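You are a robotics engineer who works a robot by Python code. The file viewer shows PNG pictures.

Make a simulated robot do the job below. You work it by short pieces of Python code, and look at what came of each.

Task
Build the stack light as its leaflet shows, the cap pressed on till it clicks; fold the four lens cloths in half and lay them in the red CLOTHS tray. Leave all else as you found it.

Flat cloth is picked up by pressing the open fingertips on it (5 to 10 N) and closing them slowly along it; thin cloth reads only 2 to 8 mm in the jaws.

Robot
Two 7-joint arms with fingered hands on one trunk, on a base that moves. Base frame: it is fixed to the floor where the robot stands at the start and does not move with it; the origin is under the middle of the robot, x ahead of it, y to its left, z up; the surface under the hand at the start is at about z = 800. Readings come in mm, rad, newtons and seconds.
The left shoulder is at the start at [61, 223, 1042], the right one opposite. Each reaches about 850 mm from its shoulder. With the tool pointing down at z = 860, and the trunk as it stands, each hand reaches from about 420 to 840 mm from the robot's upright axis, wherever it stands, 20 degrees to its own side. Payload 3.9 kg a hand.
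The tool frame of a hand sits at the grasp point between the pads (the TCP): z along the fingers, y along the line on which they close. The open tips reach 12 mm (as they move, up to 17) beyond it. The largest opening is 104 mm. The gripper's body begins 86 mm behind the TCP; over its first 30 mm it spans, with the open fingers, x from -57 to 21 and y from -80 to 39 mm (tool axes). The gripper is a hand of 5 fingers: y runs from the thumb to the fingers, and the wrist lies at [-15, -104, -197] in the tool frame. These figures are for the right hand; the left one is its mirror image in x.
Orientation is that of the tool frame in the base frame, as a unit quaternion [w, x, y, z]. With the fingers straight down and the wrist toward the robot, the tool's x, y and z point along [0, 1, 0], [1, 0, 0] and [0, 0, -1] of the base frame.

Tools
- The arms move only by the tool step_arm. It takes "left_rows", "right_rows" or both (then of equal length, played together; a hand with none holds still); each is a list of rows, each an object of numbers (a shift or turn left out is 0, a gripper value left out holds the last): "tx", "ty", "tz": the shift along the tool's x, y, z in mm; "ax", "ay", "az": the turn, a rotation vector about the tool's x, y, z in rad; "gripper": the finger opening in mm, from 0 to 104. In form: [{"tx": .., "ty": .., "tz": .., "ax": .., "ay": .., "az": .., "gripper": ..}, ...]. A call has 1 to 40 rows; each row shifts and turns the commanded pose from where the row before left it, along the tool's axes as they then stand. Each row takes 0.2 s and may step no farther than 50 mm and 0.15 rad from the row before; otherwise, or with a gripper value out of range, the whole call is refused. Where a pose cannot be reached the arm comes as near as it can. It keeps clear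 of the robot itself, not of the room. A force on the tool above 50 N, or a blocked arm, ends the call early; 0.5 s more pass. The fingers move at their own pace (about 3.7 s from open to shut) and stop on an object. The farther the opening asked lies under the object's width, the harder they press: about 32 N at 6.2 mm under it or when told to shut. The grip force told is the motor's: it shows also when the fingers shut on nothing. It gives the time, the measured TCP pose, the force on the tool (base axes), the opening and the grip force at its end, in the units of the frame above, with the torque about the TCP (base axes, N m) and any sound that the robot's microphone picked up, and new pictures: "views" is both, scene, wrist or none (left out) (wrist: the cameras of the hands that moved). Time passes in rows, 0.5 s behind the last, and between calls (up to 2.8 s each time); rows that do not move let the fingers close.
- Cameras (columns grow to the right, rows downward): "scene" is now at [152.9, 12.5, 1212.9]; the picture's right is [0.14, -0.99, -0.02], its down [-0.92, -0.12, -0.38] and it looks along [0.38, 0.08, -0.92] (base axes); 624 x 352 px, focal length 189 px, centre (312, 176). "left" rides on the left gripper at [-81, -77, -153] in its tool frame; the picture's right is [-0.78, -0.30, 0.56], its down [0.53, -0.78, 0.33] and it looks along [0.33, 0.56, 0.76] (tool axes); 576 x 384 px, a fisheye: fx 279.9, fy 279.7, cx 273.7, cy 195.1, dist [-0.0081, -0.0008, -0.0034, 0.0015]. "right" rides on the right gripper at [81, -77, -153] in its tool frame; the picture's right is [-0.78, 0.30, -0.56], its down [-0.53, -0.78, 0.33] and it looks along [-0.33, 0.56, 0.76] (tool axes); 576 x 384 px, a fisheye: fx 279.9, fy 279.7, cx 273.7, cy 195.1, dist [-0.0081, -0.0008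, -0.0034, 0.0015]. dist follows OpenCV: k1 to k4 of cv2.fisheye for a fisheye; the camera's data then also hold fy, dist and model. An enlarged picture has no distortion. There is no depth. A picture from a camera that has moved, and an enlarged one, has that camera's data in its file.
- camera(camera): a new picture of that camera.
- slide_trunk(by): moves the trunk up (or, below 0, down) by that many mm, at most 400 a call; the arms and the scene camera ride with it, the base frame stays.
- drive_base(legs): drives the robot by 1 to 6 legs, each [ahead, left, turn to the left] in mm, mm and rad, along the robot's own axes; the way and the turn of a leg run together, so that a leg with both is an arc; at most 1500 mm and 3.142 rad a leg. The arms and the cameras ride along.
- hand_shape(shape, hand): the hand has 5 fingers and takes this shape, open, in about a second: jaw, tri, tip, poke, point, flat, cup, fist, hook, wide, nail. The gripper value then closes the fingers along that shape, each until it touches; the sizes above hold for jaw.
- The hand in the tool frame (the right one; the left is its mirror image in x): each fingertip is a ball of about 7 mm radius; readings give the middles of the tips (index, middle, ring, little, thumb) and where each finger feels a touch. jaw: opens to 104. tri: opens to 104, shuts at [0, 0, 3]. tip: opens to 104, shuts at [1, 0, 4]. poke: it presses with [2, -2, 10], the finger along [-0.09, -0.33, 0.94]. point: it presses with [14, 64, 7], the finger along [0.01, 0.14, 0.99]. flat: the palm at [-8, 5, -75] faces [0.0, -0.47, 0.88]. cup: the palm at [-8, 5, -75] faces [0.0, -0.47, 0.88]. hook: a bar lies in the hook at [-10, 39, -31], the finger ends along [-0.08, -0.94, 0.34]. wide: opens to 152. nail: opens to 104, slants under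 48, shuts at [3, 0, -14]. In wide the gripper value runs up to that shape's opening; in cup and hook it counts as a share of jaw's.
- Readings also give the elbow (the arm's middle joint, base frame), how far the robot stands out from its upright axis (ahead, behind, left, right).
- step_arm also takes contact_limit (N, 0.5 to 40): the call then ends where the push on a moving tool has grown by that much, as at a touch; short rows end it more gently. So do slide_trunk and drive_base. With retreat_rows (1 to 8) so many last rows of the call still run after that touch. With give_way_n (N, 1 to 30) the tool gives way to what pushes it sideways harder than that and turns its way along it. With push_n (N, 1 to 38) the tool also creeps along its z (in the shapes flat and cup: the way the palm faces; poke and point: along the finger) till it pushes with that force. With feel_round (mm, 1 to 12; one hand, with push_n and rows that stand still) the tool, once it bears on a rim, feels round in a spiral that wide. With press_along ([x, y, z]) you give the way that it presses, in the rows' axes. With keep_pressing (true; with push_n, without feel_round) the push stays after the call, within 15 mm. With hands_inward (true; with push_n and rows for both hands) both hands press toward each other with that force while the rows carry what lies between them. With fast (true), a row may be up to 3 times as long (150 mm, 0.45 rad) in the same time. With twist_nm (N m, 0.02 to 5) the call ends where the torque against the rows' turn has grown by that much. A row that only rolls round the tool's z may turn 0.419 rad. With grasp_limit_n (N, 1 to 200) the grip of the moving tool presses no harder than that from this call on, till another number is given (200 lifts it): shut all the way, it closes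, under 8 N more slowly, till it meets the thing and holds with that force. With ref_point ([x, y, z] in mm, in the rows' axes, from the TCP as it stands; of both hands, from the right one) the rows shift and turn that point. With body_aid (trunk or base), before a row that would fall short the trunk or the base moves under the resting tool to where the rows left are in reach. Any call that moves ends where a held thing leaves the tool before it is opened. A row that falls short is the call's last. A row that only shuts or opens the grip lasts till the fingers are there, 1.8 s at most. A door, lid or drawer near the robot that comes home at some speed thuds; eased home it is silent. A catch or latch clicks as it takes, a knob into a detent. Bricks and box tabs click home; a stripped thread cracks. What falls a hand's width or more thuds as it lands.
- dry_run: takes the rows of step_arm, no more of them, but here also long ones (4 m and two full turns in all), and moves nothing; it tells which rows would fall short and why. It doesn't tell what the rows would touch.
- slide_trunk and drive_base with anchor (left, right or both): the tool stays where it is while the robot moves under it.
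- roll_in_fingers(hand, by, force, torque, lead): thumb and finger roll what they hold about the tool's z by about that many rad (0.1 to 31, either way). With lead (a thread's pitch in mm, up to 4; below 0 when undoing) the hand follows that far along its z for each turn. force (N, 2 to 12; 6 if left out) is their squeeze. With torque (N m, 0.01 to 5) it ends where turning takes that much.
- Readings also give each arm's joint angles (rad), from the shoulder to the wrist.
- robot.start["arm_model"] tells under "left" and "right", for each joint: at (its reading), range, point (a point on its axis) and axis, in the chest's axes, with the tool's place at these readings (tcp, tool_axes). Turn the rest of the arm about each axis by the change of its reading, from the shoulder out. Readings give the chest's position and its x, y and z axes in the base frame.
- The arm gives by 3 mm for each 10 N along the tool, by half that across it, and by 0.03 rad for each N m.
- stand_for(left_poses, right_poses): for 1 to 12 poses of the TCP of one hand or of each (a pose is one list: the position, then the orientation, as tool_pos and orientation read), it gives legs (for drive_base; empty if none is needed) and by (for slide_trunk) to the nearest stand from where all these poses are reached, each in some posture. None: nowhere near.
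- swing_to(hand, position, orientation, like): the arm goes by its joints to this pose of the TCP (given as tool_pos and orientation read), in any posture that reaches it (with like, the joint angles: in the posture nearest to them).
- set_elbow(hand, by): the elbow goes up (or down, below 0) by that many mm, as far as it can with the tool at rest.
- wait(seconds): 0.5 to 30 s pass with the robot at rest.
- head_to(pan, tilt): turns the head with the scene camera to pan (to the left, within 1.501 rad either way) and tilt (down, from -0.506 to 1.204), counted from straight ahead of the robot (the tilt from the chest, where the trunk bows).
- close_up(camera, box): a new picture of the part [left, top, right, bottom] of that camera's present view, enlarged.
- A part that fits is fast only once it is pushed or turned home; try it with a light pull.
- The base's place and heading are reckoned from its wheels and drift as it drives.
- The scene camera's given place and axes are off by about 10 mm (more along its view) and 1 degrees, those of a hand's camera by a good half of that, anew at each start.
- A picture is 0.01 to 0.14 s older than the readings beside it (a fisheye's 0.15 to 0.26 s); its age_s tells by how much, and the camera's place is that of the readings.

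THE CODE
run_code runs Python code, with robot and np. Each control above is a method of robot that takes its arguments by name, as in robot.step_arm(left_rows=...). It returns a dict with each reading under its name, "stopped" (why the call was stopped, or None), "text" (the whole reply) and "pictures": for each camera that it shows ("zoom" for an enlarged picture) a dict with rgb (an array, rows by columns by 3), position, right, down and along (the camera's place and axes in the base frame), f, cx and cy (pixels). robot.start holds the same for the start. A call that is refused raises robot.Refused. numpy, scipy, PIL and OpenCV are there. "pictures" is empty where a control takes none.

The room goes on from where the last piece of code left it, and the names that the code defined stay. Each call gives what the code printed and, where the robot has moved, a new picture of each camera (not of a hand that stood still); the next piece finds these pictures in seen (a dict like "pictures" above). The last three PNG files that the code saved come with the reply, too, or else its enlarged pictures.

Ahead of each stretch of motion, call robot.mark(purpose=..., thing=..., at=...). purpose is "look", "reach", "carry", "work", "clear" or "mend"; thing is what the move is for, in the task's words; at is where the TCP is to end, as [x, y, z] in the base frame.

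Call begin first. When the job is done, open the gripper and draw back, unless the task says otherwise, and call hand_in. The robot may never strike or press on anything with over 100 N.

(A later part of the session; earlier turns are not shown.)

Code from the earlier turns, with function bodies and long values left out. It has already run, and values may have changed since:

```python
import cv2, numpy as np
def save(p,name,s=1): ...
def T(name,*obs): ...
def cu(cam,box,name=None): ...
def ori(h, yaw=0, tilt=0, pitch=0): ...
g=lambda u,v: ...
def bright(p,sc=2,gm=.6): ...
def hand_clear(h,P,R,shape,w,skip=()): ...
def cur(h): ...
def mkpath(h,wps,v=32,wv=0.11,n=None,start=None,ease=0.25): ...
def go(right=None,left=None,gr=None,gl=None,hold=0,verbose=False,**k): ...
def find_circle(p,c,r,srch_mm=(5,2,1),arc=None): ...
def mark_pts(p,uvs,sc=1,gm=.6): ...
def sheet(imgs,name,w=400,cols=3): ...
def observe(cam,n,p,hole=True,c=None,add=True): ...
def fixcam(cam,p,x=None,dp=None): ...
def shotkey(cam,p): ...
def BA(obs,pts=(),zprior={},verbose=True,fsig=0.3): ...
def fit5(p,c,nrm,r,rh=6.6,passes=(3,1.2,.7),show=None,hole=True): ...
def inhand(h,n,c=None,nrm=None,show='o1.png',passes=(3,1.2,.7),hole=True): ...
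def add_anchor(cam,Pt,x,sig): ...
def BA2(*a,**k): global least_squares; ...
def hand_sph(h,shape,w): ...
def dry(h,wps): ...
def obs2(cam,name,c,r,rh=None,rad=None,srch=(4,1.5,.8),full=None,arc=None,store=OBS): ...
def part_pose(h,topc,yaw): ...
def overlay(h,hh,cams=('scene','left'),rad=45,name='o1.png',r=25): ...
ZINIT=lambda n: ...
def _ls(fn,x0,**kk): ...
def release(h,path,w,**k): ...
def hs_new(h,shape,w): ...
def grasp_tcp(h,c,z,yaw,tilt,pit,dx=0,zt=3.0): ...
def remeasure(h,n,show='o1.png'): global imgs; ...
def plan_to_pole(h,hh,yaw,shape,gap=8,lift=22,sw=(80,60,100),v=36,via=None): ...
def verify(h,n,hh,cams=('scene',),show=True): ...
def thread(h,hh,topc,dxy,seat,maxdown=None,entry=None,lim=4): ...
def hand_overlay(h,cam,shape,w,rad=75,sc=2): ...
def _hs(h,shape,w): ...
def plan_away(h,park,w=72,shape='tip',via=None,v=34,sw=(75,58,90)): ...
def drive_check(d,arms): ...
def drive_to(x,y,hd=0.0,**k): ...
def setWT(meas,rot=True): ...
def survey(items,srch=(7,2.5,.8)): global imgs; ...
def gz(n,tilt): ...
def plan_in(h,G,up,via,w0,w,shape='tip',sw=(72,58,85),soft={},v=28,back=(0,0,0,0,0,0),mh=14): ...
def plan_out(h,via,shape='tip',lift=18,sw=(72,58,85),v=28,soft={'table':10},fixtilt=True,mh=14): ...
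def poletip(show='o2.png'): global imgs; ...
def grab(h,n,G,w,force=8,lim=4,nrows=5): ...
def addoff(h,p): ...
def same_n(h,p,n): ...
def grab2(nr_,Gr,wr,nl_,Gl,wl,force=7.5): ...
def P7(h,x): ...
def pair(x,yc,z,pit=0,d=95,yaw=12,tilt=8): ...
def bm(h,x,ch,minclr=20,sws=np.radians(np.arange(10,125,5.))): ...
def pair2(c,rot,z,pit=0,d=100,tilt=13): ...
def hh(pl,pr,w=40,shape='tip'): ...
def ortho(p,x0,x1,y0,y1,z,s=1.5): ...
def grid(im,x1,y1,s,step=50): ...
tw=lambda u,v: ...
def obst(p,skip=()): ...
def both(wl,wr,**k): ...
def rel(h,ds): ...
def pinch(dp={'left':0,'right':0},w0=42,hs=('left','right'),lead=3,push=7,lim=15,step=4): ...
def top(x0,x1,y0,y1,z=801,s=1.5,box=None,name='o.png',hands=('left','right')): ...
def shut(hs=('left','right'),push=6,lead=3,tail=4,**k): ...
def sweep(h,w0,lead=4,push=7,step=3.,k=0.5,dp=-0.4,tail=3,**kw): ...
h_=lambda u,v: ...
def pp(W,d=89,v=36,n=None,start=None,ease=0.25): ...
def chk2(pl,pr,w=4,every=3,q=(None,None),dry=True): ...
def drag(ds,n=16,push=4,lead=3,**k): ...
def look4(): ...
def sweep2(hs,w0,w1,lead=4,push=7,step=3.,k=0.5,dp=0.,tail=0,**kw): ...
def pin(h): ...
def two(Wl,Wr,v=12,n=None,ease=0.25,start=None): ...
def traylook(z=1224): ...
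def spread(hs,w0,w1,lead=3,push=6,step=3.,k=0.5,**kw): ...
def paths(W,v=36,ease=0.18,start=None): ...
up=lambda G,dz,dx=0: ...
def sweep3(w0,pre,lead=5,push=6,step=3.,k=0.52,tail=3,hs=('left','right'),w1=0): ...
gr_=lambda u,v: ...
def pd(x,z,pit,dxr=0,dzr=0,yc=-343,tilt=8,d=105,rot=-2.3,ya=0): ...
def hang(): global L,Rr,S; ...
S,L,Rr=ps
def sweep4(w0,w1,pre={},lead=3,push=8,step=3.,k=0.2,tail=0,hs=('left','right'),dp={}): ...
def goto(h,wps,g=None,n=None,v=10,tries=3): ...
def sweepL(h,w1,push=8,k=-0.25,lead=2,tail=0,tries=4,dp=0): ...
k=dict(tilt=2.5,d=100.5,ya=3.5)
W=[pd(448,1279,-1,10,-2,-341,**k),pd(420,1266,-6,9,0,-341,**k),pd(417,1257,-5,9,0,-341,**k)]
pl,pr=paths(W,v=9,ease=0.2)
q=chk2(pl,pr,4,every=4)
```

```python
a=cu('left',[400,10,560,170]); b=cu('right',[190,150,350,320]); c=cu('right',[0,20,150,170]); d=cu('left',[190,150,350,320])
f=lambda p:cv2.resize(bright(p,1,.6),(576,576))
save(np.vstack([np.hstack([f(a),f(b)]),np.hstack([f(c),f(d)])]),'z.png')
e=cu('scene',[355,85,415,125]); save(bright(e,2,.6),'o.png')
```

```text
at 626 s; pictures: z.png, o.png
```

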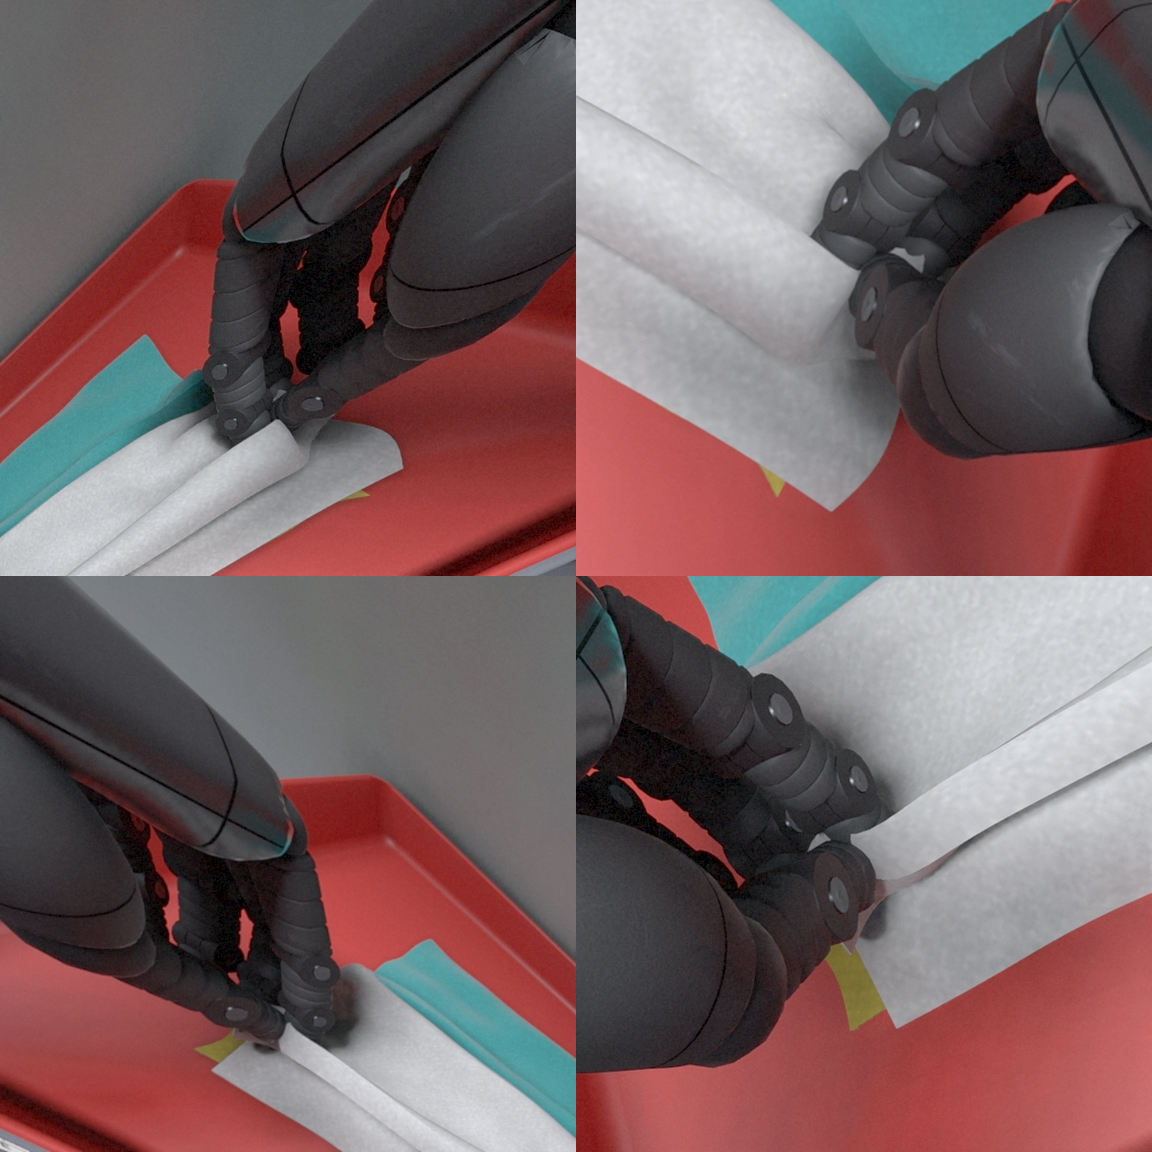

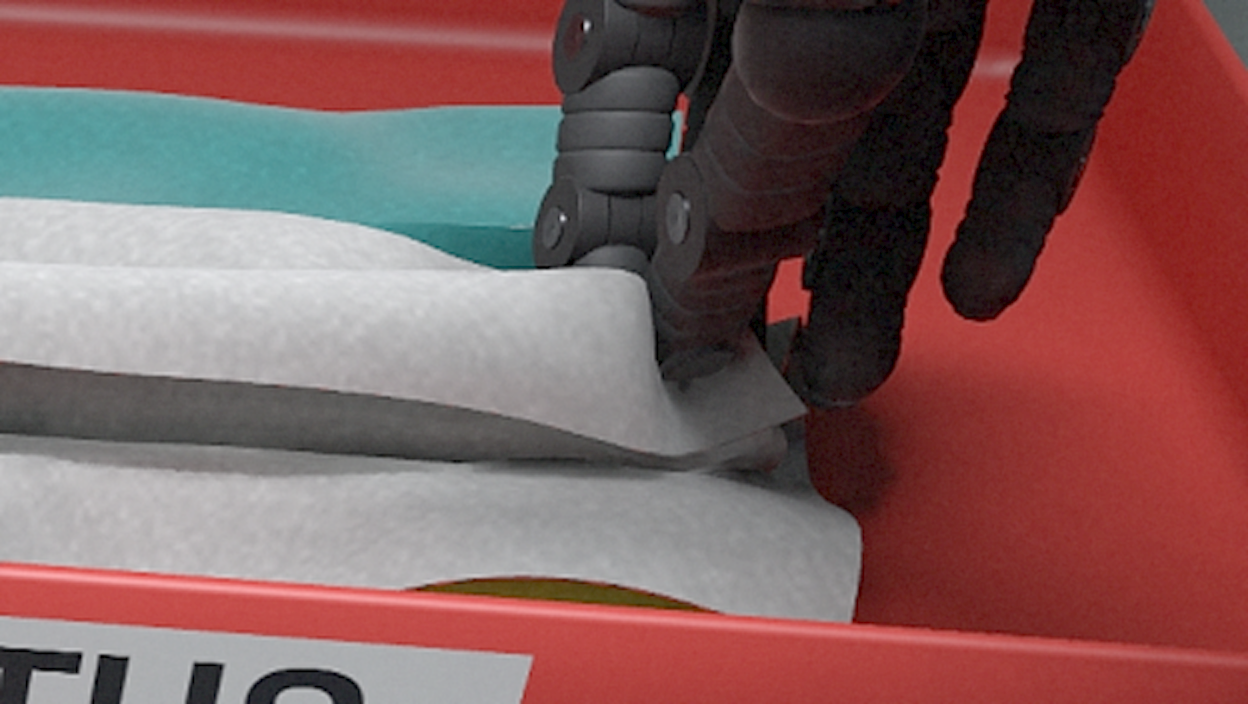

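```python
k=dict(tilt=2.5,d=100.8,ya=3.5)
W=[pd(435,1292,8,7,-4,-341,**k),pd(480,1328,20,3,-11,-343,**k),pd(535,1330,27,0,-14,-344,**k),pd(570,1315,28,0,-14,-345,**k),pd(570,1300,28,1,-13,-345,**k),
   pd(540,1292,28,5,-9,-344,**k),pd(495,1280,27,11,-4,-343,**k),pd(462,1268,25,10,0,-342,**k)]
pl,pr=paths(W,v=13,ease=0.1)
print(len(pl))
q=chk2(pl,pr,4,every=3)
robot.mark(purpose='mend',thing='white lens cloth',at=[467,-342,1268])
if q[2]:
    go(left=pl,right=pr,hold=2)
    ps=traylook(1236)
```

```text
29
0 [422, -240, 1257, -6, 3, -5] shelf:23 rim:44 | sw 70 arm rim:90 rim:119 rim:149 | j6 0.35
3 [431, -240, 1279, -6, 3, 3] shelf:47 rim:58 | sw 71 arm rim:99 rim:131 rim:162 | j6 0.41
6 [453, -241, 1309, -6, 2, 13] shelf:75 rim:82 | sw 72 arm rim:105 rim:140 rim:171 | j6 0.51
9 [484, -242, 1328, -6, 2, 20] shelf:93 rim:97 | sw 72 arm rim:102 rim:136 rim:167 | j6 0.63
12 [521, -243, 1330, -6, 2, 26] wall:91 shelf:94 | sw 72 arm rim:90 rim:120 rim:148 | j2 0.73
15 [561, -244, 1325, -6, 2, 28] wall:53 rim:79 | sw 71 arm rim:78 rim:102 rim:129 | j2 0.66
18 [574, -244, 1299, -6, 2, 28] wall:41 rim:51 | sw 71 arm rim:57 rim:81 rim:105 | j2 0.65
21 [535, -243, 1290, -6, 2, 28] shelf:54 rim:70 | sw 72 arm rim:61 rim:84 rim:106 | j2 0.75
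24 [500, -242, 1280, -6, 2, 27] shelf:45 rim:65 | sw 73 arm rim:70 rim:92 rim:109 | j6 0.76
27 [469, -241, 1269, -6, 2, 25] shelf:34 rim:61 | sw 73 arm rim:80 rim:100 rim:111 | j6 0.68
28 [466, -241, 1268, -6, 2, 25] shelf:33 rim:59 | sw 74 arm rim:81 rim:101 rim:111 | j6 0.67
0 [422, -442, 1257, 1, 3, -5] shelf:23 rim:51 | sw 65 arm rim:77 rim:108 rim:141 | j6 0.30
3 [430, -442, 1277, 1, 3, 3] shelf:45 rim:57 | sw 65 arm rim:86 rim:119 rim:153 | j6 0.37
6 [451, -442, 1302, 1, 2, 13] shelf:68 rim:73 | sw 66 arm rim:90 rim:125 rim:159 | j6 0.48
9 [479, -444, 1317, 1, 2, 20] shelf:82 rim:85 | sw 66 arm rim:87 rim:120 rim:153 | j6 0.59
12 [514, -444, 1317, 1, 2, 26] shelf:81 rim:85 | sw 65 arm rim:73 rim:102 rim:133 | j6 0.73
15 [553, -445, 1311, 1, 2, 28] wall:57 rim:69 | sw 65 arm rim:58 rim:83 rim:113 | j2 0.81
18 [566, -446, 1286, 1, 2, 28] rim:43 wall:43 | sw 65 arm rim:40 rim:63 rim:89 | j2 0.80
21 [534, -445, 1282, 1, 2, 28] shelf:46 rim:62 | sw 66 arm rim:48 rim:69 rim:94 | j6 0.83
24 [503, -444, 1276, 1, 2, 27] shelf:41 rim:59 | sw 67 arm rim:57 rim:79 rim:101 | j6 0.75
27 [472, -443, 1269, 1, 2, 25] shelf:34 rim:56 | sw 67 arm rim:70 rim:91 rim:107 | j6 0.67
28 [468, -443, 1268, 1, 2, 25] shelf:33 rim:55 | sw 68 arm rim:71 rim:92 rim:108 | j6 0.66
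hands -1.0
every row is in reach
t 632.3 stopped: None | base [-153.9, -291.1, -0.018] chest [-179.7, -295.7, 1274.6] [0.9999, -0.0162, -0.0026]
   left_mean force [-0.06, -0.89, -0.81]
   right_mean force [-0.34, 0.42, -0.08]
   right [468.6, -442.8, 1268.2, 1.3, 2.5, 25.3] F [-0.4, 0.5, 0.0] T [0.04, -0.04, 0.02] w 2.1 ff 32.2 sw 68 E [133.0, -691.0, 1264.0] q [1.497, 0.588, -1.056, 1.662, 0.693, -1.339, 0.899]
   left [465.8, -242.0, 1268.0, -5.8, 2.4, 25.0] F [0.1, -0.7, -0.6] T [0.0, -0.04, 0.01] w 0.0 ff 31.9 sw 74 E [164.0, 51.0, 1288.0] q [1.59, 0.461, -1.189, 1.62, 0.702, -1.337, 1.012]
   > left joints allow a turn about the tool's z of: [2.094, -1.92]
   > right joints allow a turn about the tool's z of: [2.269, -2.094]
at 632 s; pictures: scene, right, left, z.png, o.png
```

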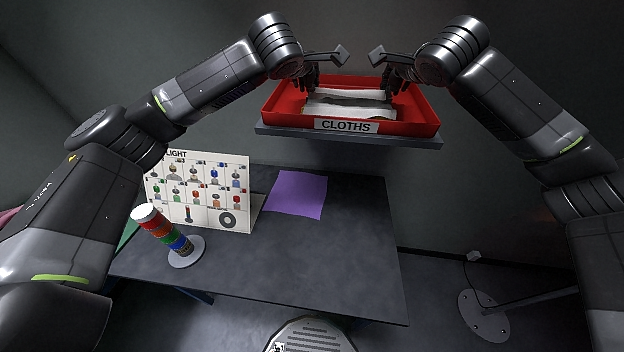

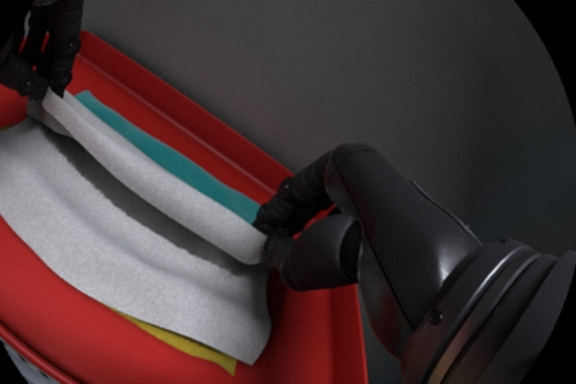

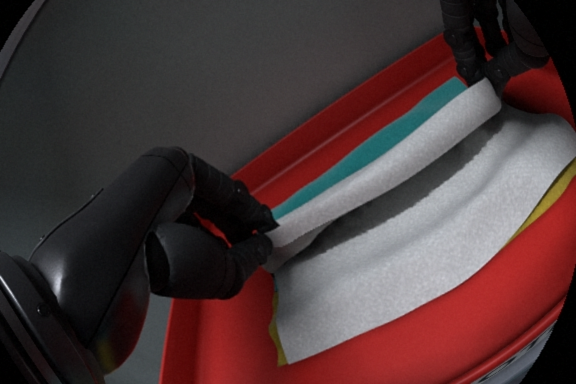

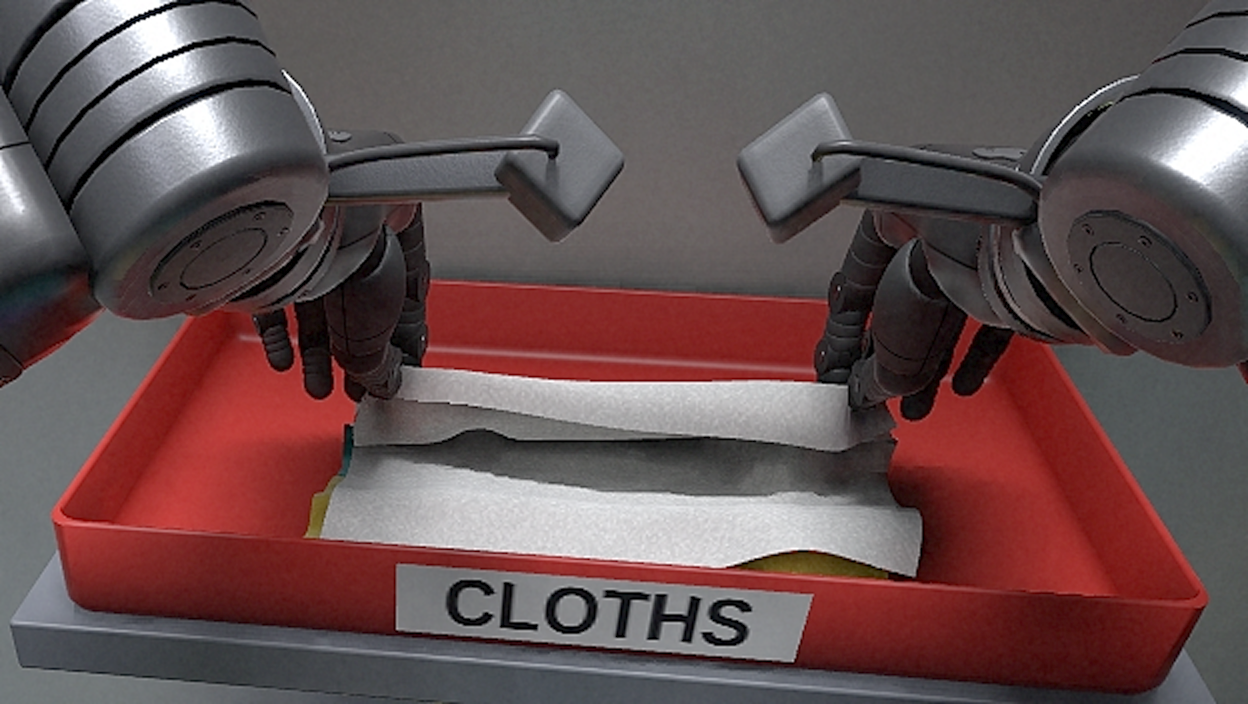

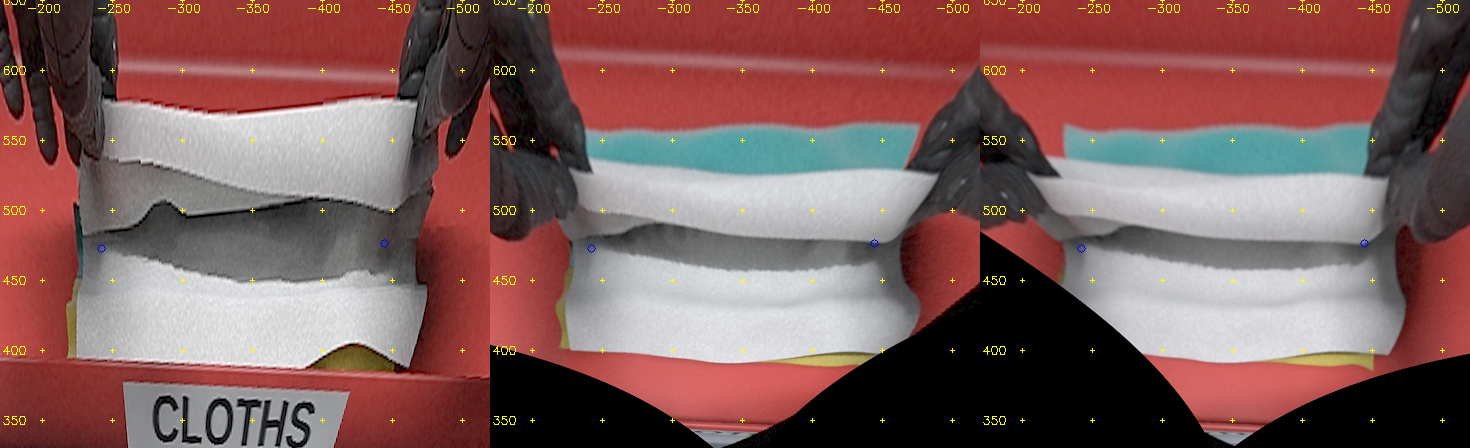

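```python
k=dict(tilt=2.5,d=100.8,ya=3.5)
W=[pd(440,1259,21,14,1,-341,**k),pd(420,1253,14,19,0,-341,**k)]
pl,pr=paths(W,v=7,ease=0.2)
q=chk2(pl,pr,4,every=3)
robot.mark(purpose='work',thing='white lens cloth',at=[429,-341,1253])
if q[2]:
    go(left=pl,right=pr,hold=2)
    ps=traylook(1238)
```

```text
0 [466, -242, 1268, -6, 2, 25] shelf:33 rim:59 | sw 74 arm rim:82 rim:102 rim:112 | j6 0.68
3 [451, -241, 1262, -6, 2, 23] shelf:27 rim:47 | sw 74 arm rim:87 rim:107 rim:116 | j6 0.64
6 [433, -240, 1255, -6, 2, 18] shelf:21 rim:35 | sw 74 arm rim:93 rim:115 rim:126 | j6 0.56
8 [424, -240, 1253, -6, 2, 14] shelf:19 rim:30 | sw 74 arm rim:95 rim:118 rim:132 | j6 0.52
0 [469, -443, 1268, 1, 2, 25] shelf:33 rim:55 | sw 68 arm rim:72 rim:92 rim:108 | j6 0.67
3 [456, -442, 1263, 1, 2, 23] shelf:28 rim:54 | sw 68 arm rim:76 rim:97 rim:112 | j6 0.62
6 [441, -442, 1256, 1, 2, 17] shelf:22 rim:47 | sw 67 arm rim:80 rim:102 rim:120 | j6 0.55
8 [435, -442, 1253, 1, 2, 14] shelf:19 rim:45 | sw 67 arm rim:81 rim:104 rim:125 | j6 0.51
hands 7.0
every row is in reach
t 634.4 stopped: None | base [-153.9, -291.1, -0.018] chest [-179.8, -295.8, 1273.7] [0.9999, -0.0162, -0.0026]
   left_mean force [-0.27, -1.07, -0.87]
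   right_mean force [-0.57, 0.7, 0.02]
   right [434.7, -441.8, 1253.4, 1.3, 2.4, 14.3] F [-0.6, 0.8, 0.1] T [0.06, -0.07, 0.05] w 2.1 ff 32.0 sw 68 E [134.0, -690.0, 1275.0] q [1.539, 0.585, -1.058, 1.658, 0.873, -1.489, 0.881]
   left [424.1, -240.3, 1253.8, -5.8, 2.6, 14.0] F [0.0, -1.5, -0.8] T [0.02, -0.09, 0.03] w 0.0 ff 32.1 sw 73 E [164.0, 51.0, 1293.0] q [1.607, 0.459, -1.154, 1.649, 0.881, -1.497, 0.991]
   > left joints allow a turn about the tool's z of: [2.094, -2.094]
   > right joints allow a turn about the tool's z of: [2.094, -2.094]
at 634 s; pictures: scene, right, left, z.png, o.png
```

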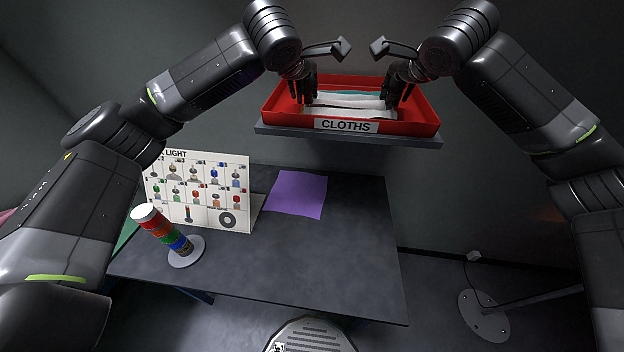

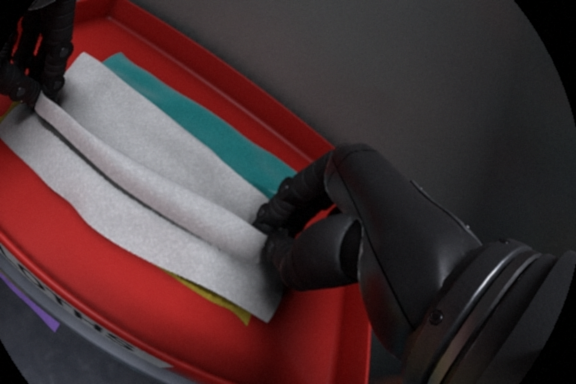

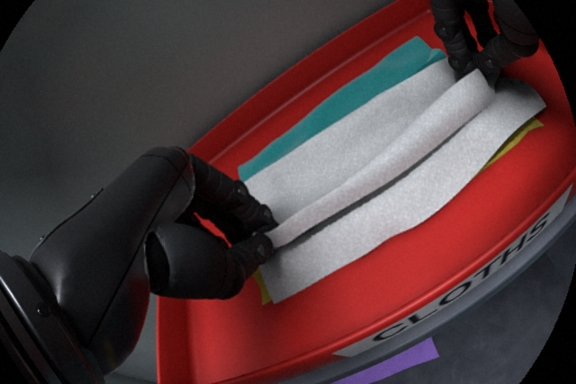

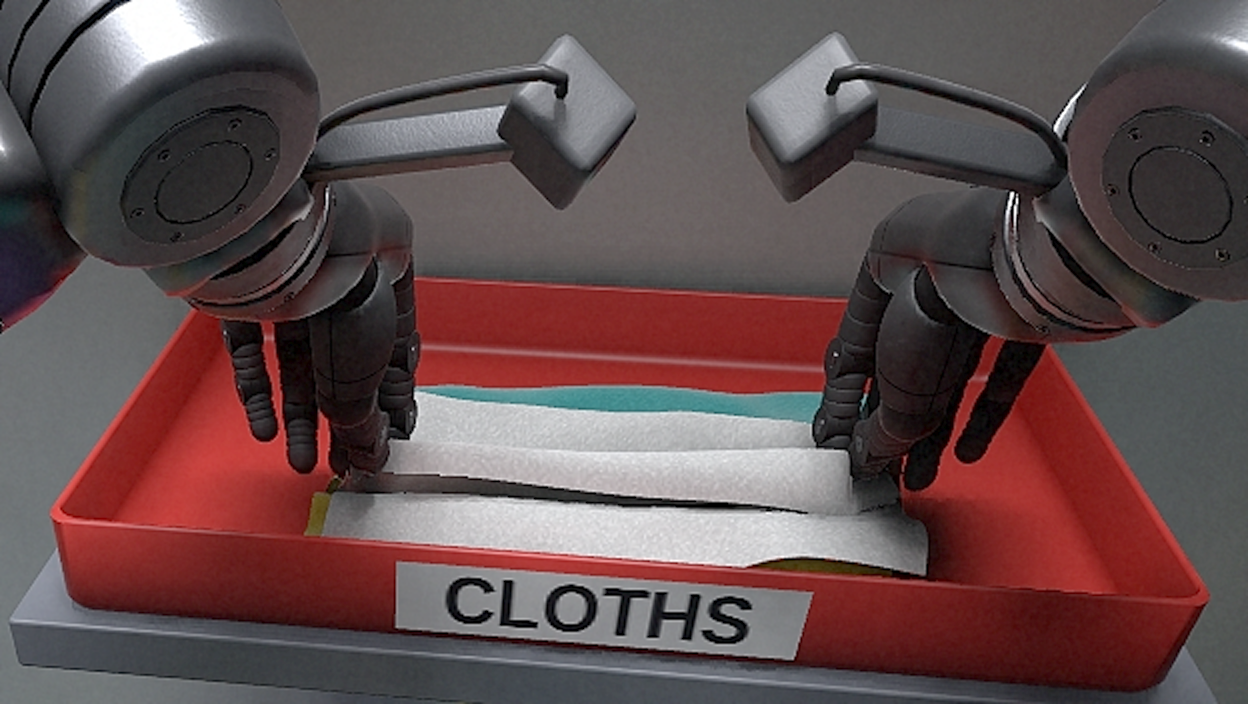

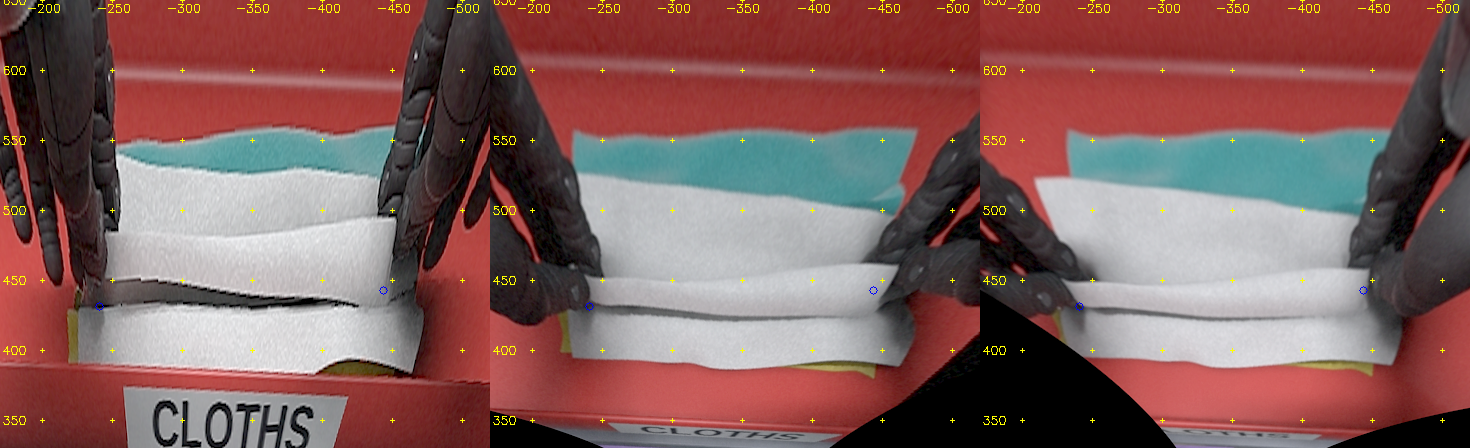

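```python
Fl=np.array([413,-240,1243,-5.8,2.5,-1]); Fr=np.array([427,-441.5,1242,1.2,2.5,0])
pl,pr=two([Fl],[Fr],v=5,ease=0.25)
for w,dl,dr in[(4,0,0),(22,-5,-9),(28,-7,-11)]:
    print(w,{k:round(v) for k,v in sorted(hand_clear('left',Fl[:3]+[dl,0,-3],ori('left',*Fl[3:]),'jaw',w,()).items(),key=lambda t:t[1])[:2]},{k:round(v) for k,v in sorted(hand_clear('right',Fr[:3]+[dr,0,-3],ori('right',*Fr[3:]),'jaw',w,()).items(),key=lambda t:t[1])[:2]})
print(len(pl),hh(pl,pr,4,'jaw'))
```

```text
4 {'shelf': 7, 'rim': 27} {'shelf': 6, 'rim': 45}
22 {'shelf': 7, 'rim': 18} {'shelf': 6, 'rim': 34}
28 {'shelf': 7, 'rim': 14} {'shelf': 6, 'rim': 30}
6 [7. 7. 6. 5. 4. 3.]
at 634 s; pictures: none, as the robot has not moved
```

```python
go(left=pl,right=pr)
wl=[None,None,6,10,14,18,22,22,22]; wr=[None,None,6,10,14,18,22,26,26]
Pl=rel('left',[[-(0 if w is None else w)*0.3,0,0,0,0,0] for w in wl]); Pr=rel('right',[[-(0 if w is None else w)*0.4,0,0,0,0,0] for w in wr])
go(left=Pl,right=Pr,gl=wl,gr=wr,push_n=1.5)
ps=traylook(1234)
```

```text
t 636.4 stopped: None | base [-153.9, -291.1, -0.018] chest [-179.5, -295.6, 1272.6] [0.9999, -0.0162, -0.0028]
   right [426.9, -441.2, 1242.1, 1.1, 2.7, -0.2] F [-0.6, 1.4, -0.1] T [0.08, -0.1, 0.04] w 2.1 ff 32.1 sw 66 E [147.0, -664.0, 1288.0] q [1.588, 0.496, -1.045, 1.452, 1.049, -1.632, 0.784]
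   left [413.7, -239.6, 1242.6, -5.9, 2.5, -0.6] F [0.2, -1.8, 0.0] T [0.02, -0.07, 0.03] w 0.0 ff 31.8 sw 73 E [171.0, 28.0, 1309.0] q [1.66, 0.386, -1.155, 1.45, 1.098, -1.609, 0.892]
   > left joints allow a turn about the tool's z of: [1.745, -1.571]
   > right joints allow a turn about the tool's z of: [1.745, -1.745]
t 638.7 stopped: None | base [-153.9, -291.1, -0.018] chest [-179.7, -295.6, 1272.6] [0.9999, -0.0162, -0.0027]
   right [416.2, -442.5, 1238.7, 1.0, 2.7, -0.1] F [-0.6, -0.2, 0.8] T [0.07, -0.09, 0.02] w 24.6 ff 0.0 sw 66 E [144.0, -671.0, 1284.0] q [1.574, 0.52, -1.04, 1.508, 1.051, -1.646, 0.812]
   left [407.2, -239.5, 1241.3, -5.9, 2.5, -0.6] F [0.1, -0.2, -0.6] T [0.02, -0.02, 0.01] w 21.4 ff 0.1 sw 73 E [170.0, 32.0, 1307.0] q [1.655, 0.396, -1.152, 1.482, 1.098, -1.62, 0.909]
   > left joints allow a turn about the tool's z of: [1.92, -1.571]
   > right joints allow a turn about the tool's z of: [1.745, -1.745]
at 639 s; pictures: scene, right, left, z.png, o.png
```

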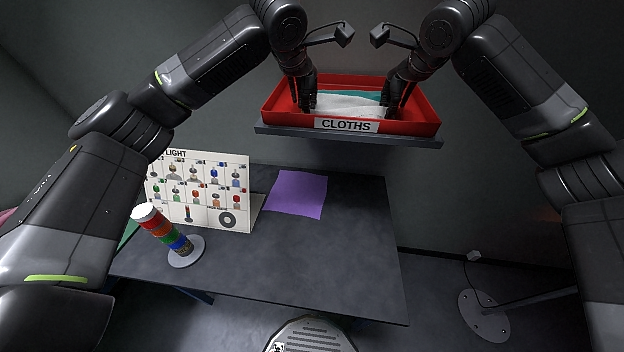

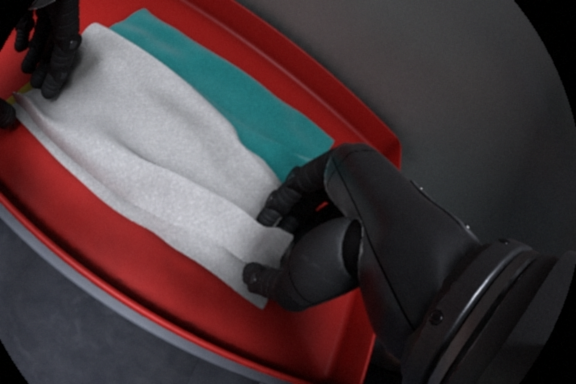

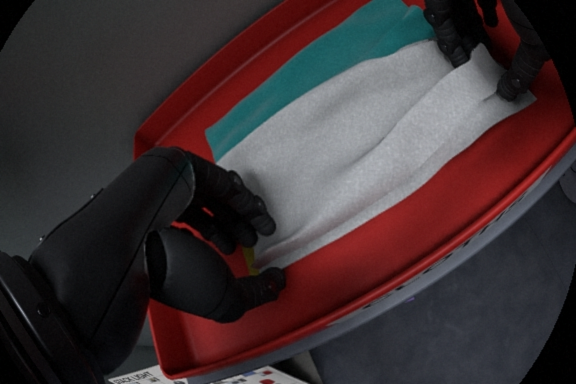

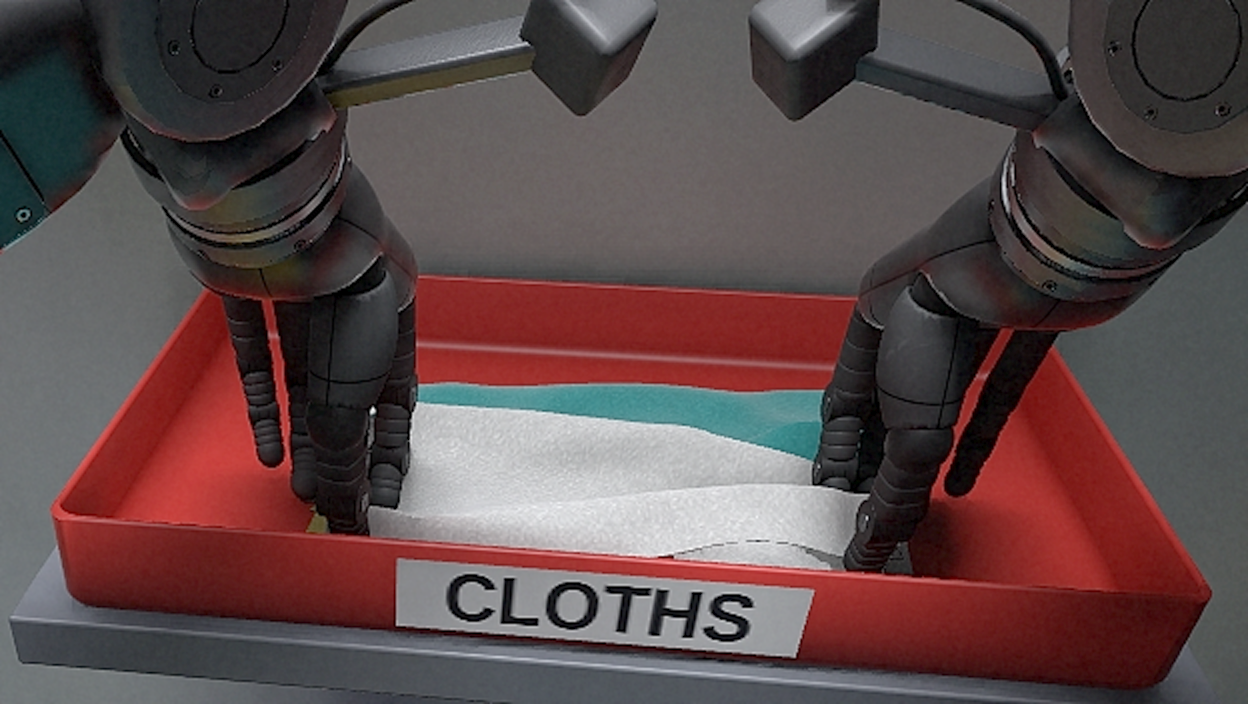

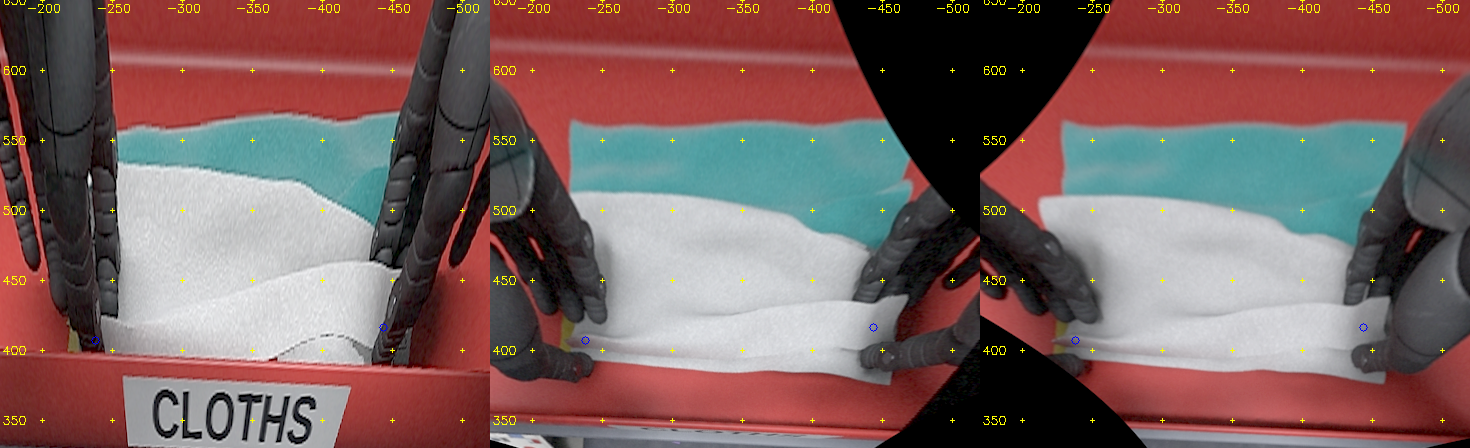

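```python
robot.mark(purpose='clear',thing='white lens cloth',at=[415,-341,1305])
a={h:cur(h) for h in('left','right')}
for t in range(2):
    pl,pr=paths([up(a,16),up(a,45,2),[415,-342,1312,8,5,-2.3,103,2.5]] if cur('left')[2]<1255 else [[415,-342,1312,8,5,-2.3,103,2.5]],v=18,ease=0.25)
    r=go(left=pl,right=pr,hold=1)
    if not r['stopped']: break
ps=traylook(1232)
```

```text
t 641.0 stopped: None | base [-153.9, -291.1, -0.018] chest [-179.8, -295.7, 1272.6] [0.9999, -0.0162, -0.0026]
   right [411.0, -444.7, 1311.6, 0.4, 4.9, 7.9] F [-0.4, -0.1, 0.1] T [0.03, -0.06, 0.0] w 26.0 ff 0.0 sw 64 E [140.0, -676.0, 1310.0] q [1.658, 0.532, -0.972, 1.546, 1.031, -1.66, 0.827]
   left [418.4, -239.0, 1312.2, -4.8, 4.8, 7.4] F [-0.1, -0.6, -1.0] T [0.04, -0.1, 0.06] w 21.4 ff 0.1 sw 71 E [167.0, 30.0, 1334.0] q [1.738, 0.389, -1.094, 1.457, 1.058, -1.604, 0.901]
   > left joints allow a turn about the tool's z of: [1.745, -1.571]
   > right joints allow a turn about the tool's z of: [1.745, -1.92]
at 641 s; pictures: scene, right, left, z.png, o.png
```

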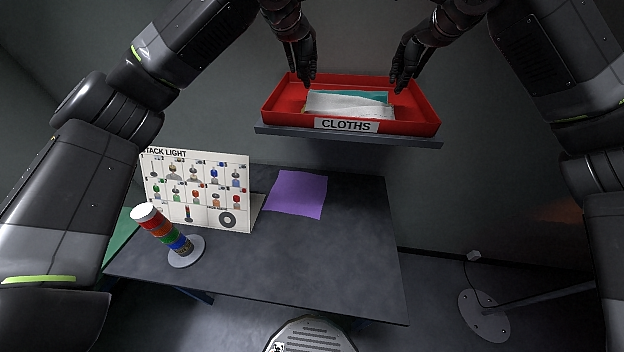

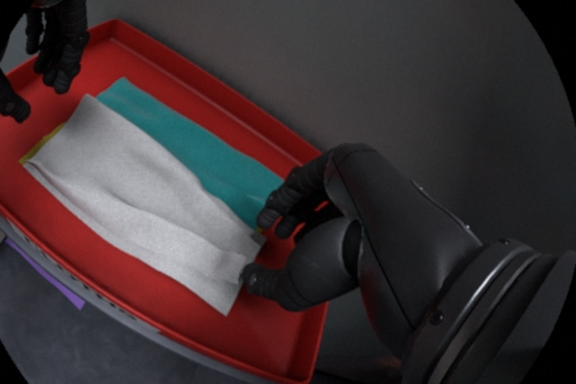

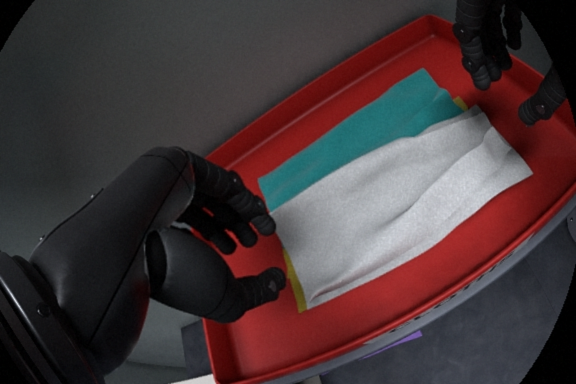

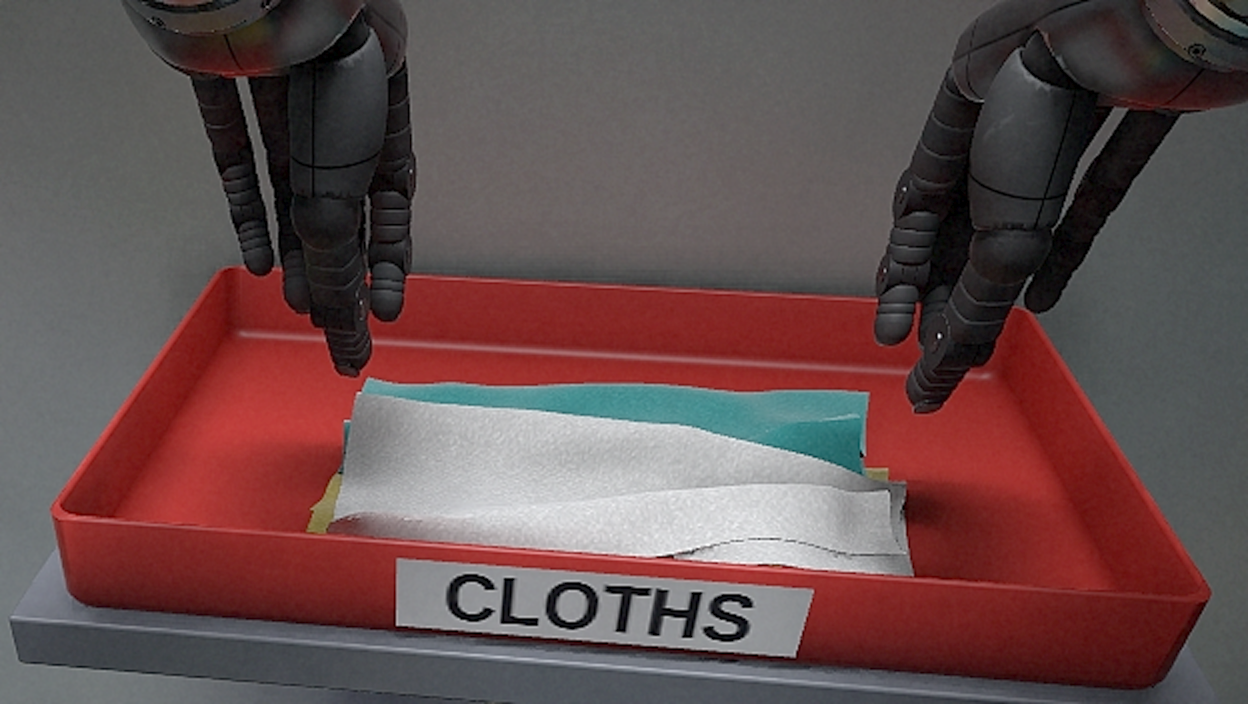

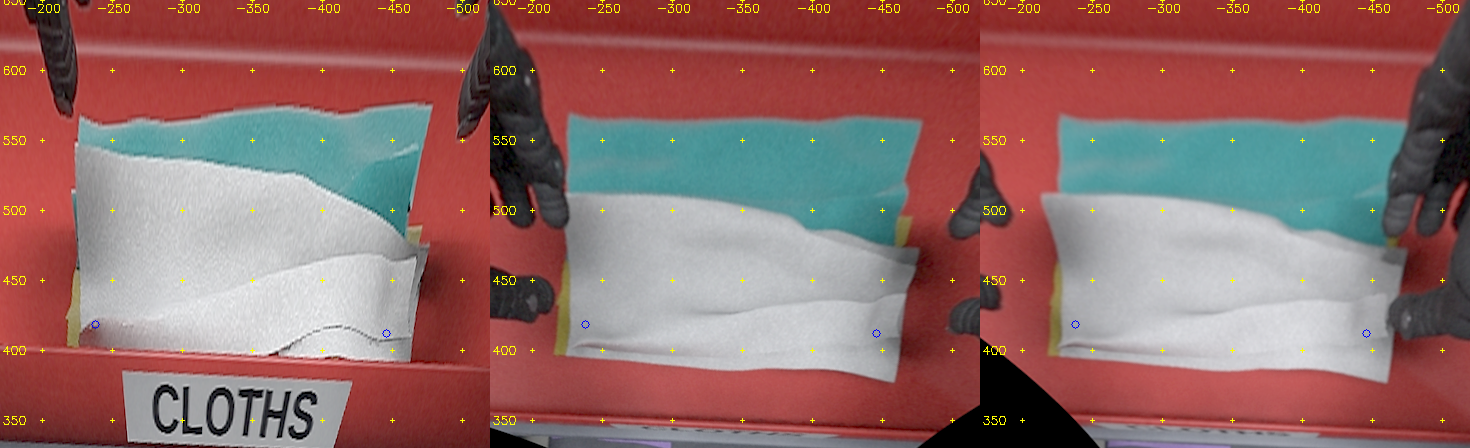

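```python
a=fixcam('left',cu('left',[440,80,560,200])); b=fixcam('right',cu('right',[180,210,300,330])); c=fixcam('right',cu('right',[0,90,120,210])); d=fixcam('left',cu('left',[255,215,375,335]))
f=lambda p:cv2.resize(bright(p,1,1.0),(576,576))
save(np.vstack([np.hstack([f(a),f(b)]),np.hstack([f(c),f(d)])]),'z.png'); print(a['rgb'].shape,b['rgb'].shape,c['rgb'].shape,d['rgb'].shape)
e=fixcam('scene',cu('scene',[355,90,405,122])); save(bright(e,2,.9),'o.png')
```

```text
(576, 576, 3) (576, 576, 3) (576, 576, 3) (576, 576, 3)
at 641 s; pictures: z.png, o.png
```

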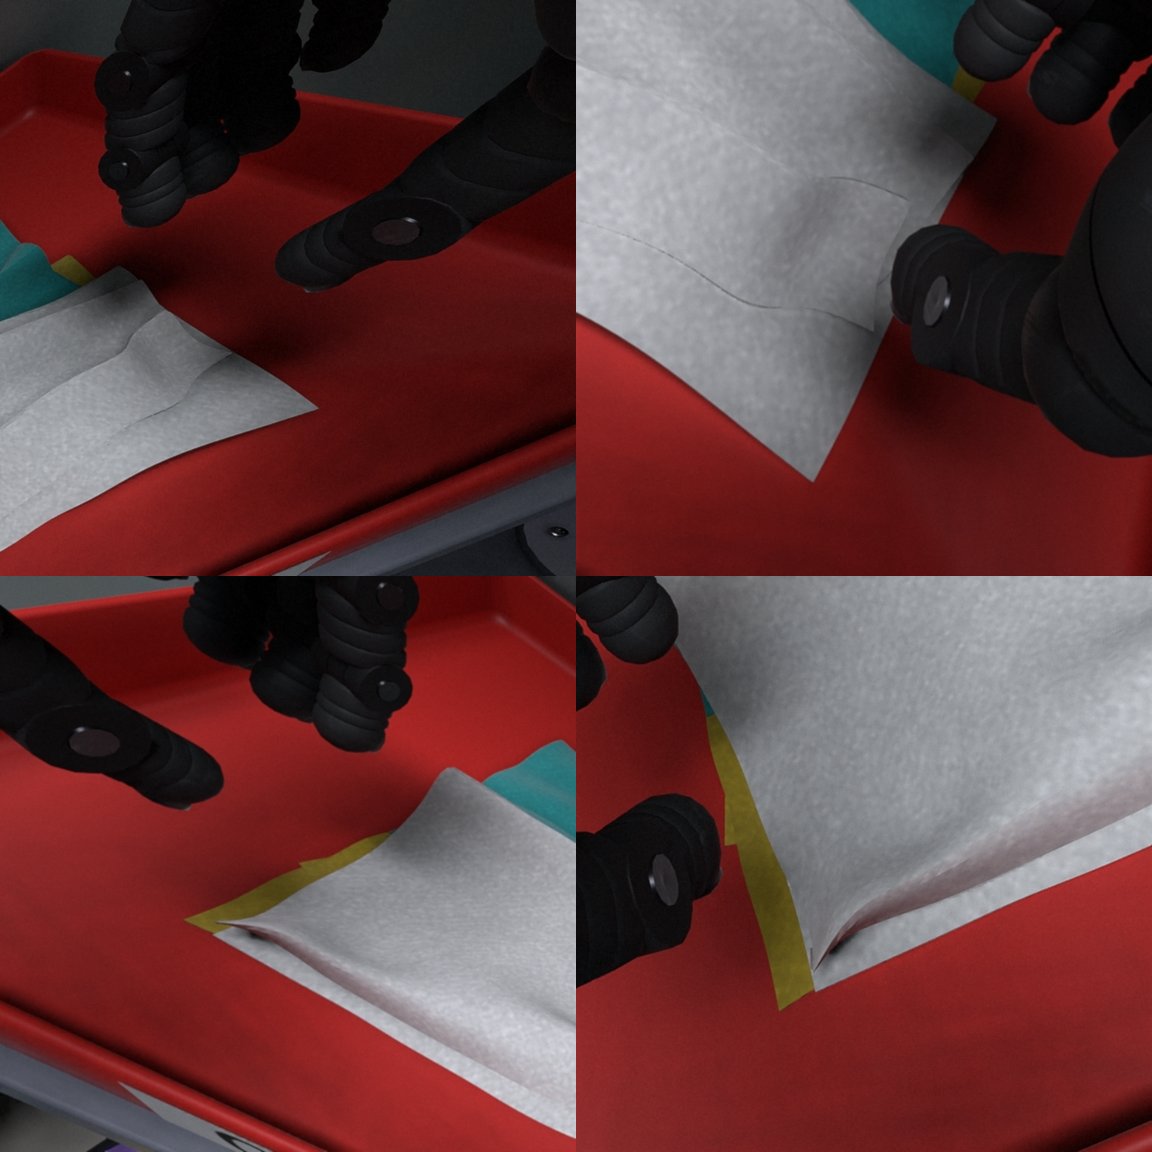

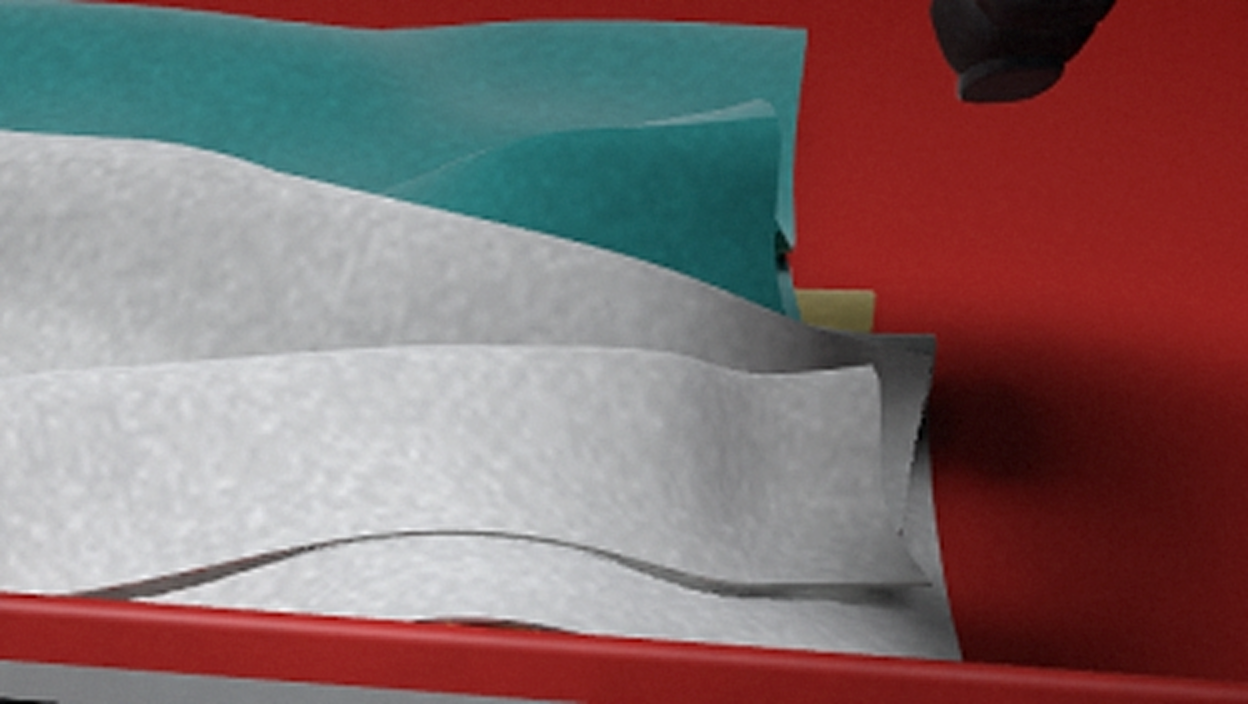

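```python
T('crest end',(a,(162,313)),(b,(332,200)),(e,g(873,367)))
T('top corner',(a,(232,353)),(b,(297,331)),(e,g(931,583)))
T('low corner',(a,(318,408)),(b,(237,481)))
T('fold end',(a,(121,266)),(b,(419,123)),(e,g(935,337)))
```

```text
crest end [ 432. -455. 1247.] [1.3 0.3 1.1]
top corner [ 409. -463. 1232.] [0.5 0.2 0.5]
low corner [ 379. -463. 1224.] [0.2 0.2]
fold end [ 469. -475. 1234.] [0.4 0.2 0.5]
at 641 s; pictures: none, as the robot has not moved
```

```python
robot.mark(purpose='mend',thing='white lens cloth',at=[398,-443,1244])
pr=mkpath('right',[[426,-444,1268,0.5,3,2],[428,-443,1244.5,0.5,2.5,0]],v=13,ease=0.25)
print(hh(np.array([cur('left')]*len(pr)),pr,26,'jaw'))
go(right=pr)
ws=[22,18,14,10,6,2,0,0,0]
go(right=rel('right',[[0,0,0,0,0,0]]*len(ws)),gr=ws)
b=cu('right',[190,170,340,320]); e=cu('scene',[355,85,415,125]); save(np.hstack([cv2.resize(bright(b,1,.8),(576,576)),cv2.resize(bright(e,1,.8),(864,576))]),'z.png')
```

```text
[18. 17. 17. 19. 22. 26. 32. 37. 39.]
t 643.0 stopped: None | base [-153.9, -291.1, -0.018] chest [-179.5, -295.6, 1276.7] [0.9999, -0.0162, -0.0027]
   right [427.4, -442.2, 1244.4, 0.4, 2.7, -0.2] F [-0.6, -0.3, 0.1] T [0.07, -0.1, 0.01] w 26.0 ff 0.1 sw 66 E [148.0, -664.0, 1290.0] q [1.58, 0.494, -1.038, 1.454, 1.035, -1.639, 0.791]
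   > right joints allow a turn about the tool's z of: [1.745, -1.745]
t 645.4 stopped: None | base [-153.9, -291.1, -0.018] chest [-179.6, -295.7, 1276.7] [0.9999, -0.0162, -0.0025]
   left_mean force [0.2, -0.37, -0.9]
   right_mean force [-0.65, -0.18, 0.19]
   right [427.6, -442.4, 1244.7, 0.5, 2.7, -0.1] F [-0.6, -0.4, 0.3] T [0.07, -0.08, 0.02] w 1.8 ff 31.9 sw 66 E [148.0, -664.0, 1290.0] q [1.58, 0.494, -1.038, 1.452, 1.035, -1.637, 0.789]
   > right joints allow a turn about the tool's z of: [1.745, -1.745]
at 646 s; pictures: scene, right, z.png
```

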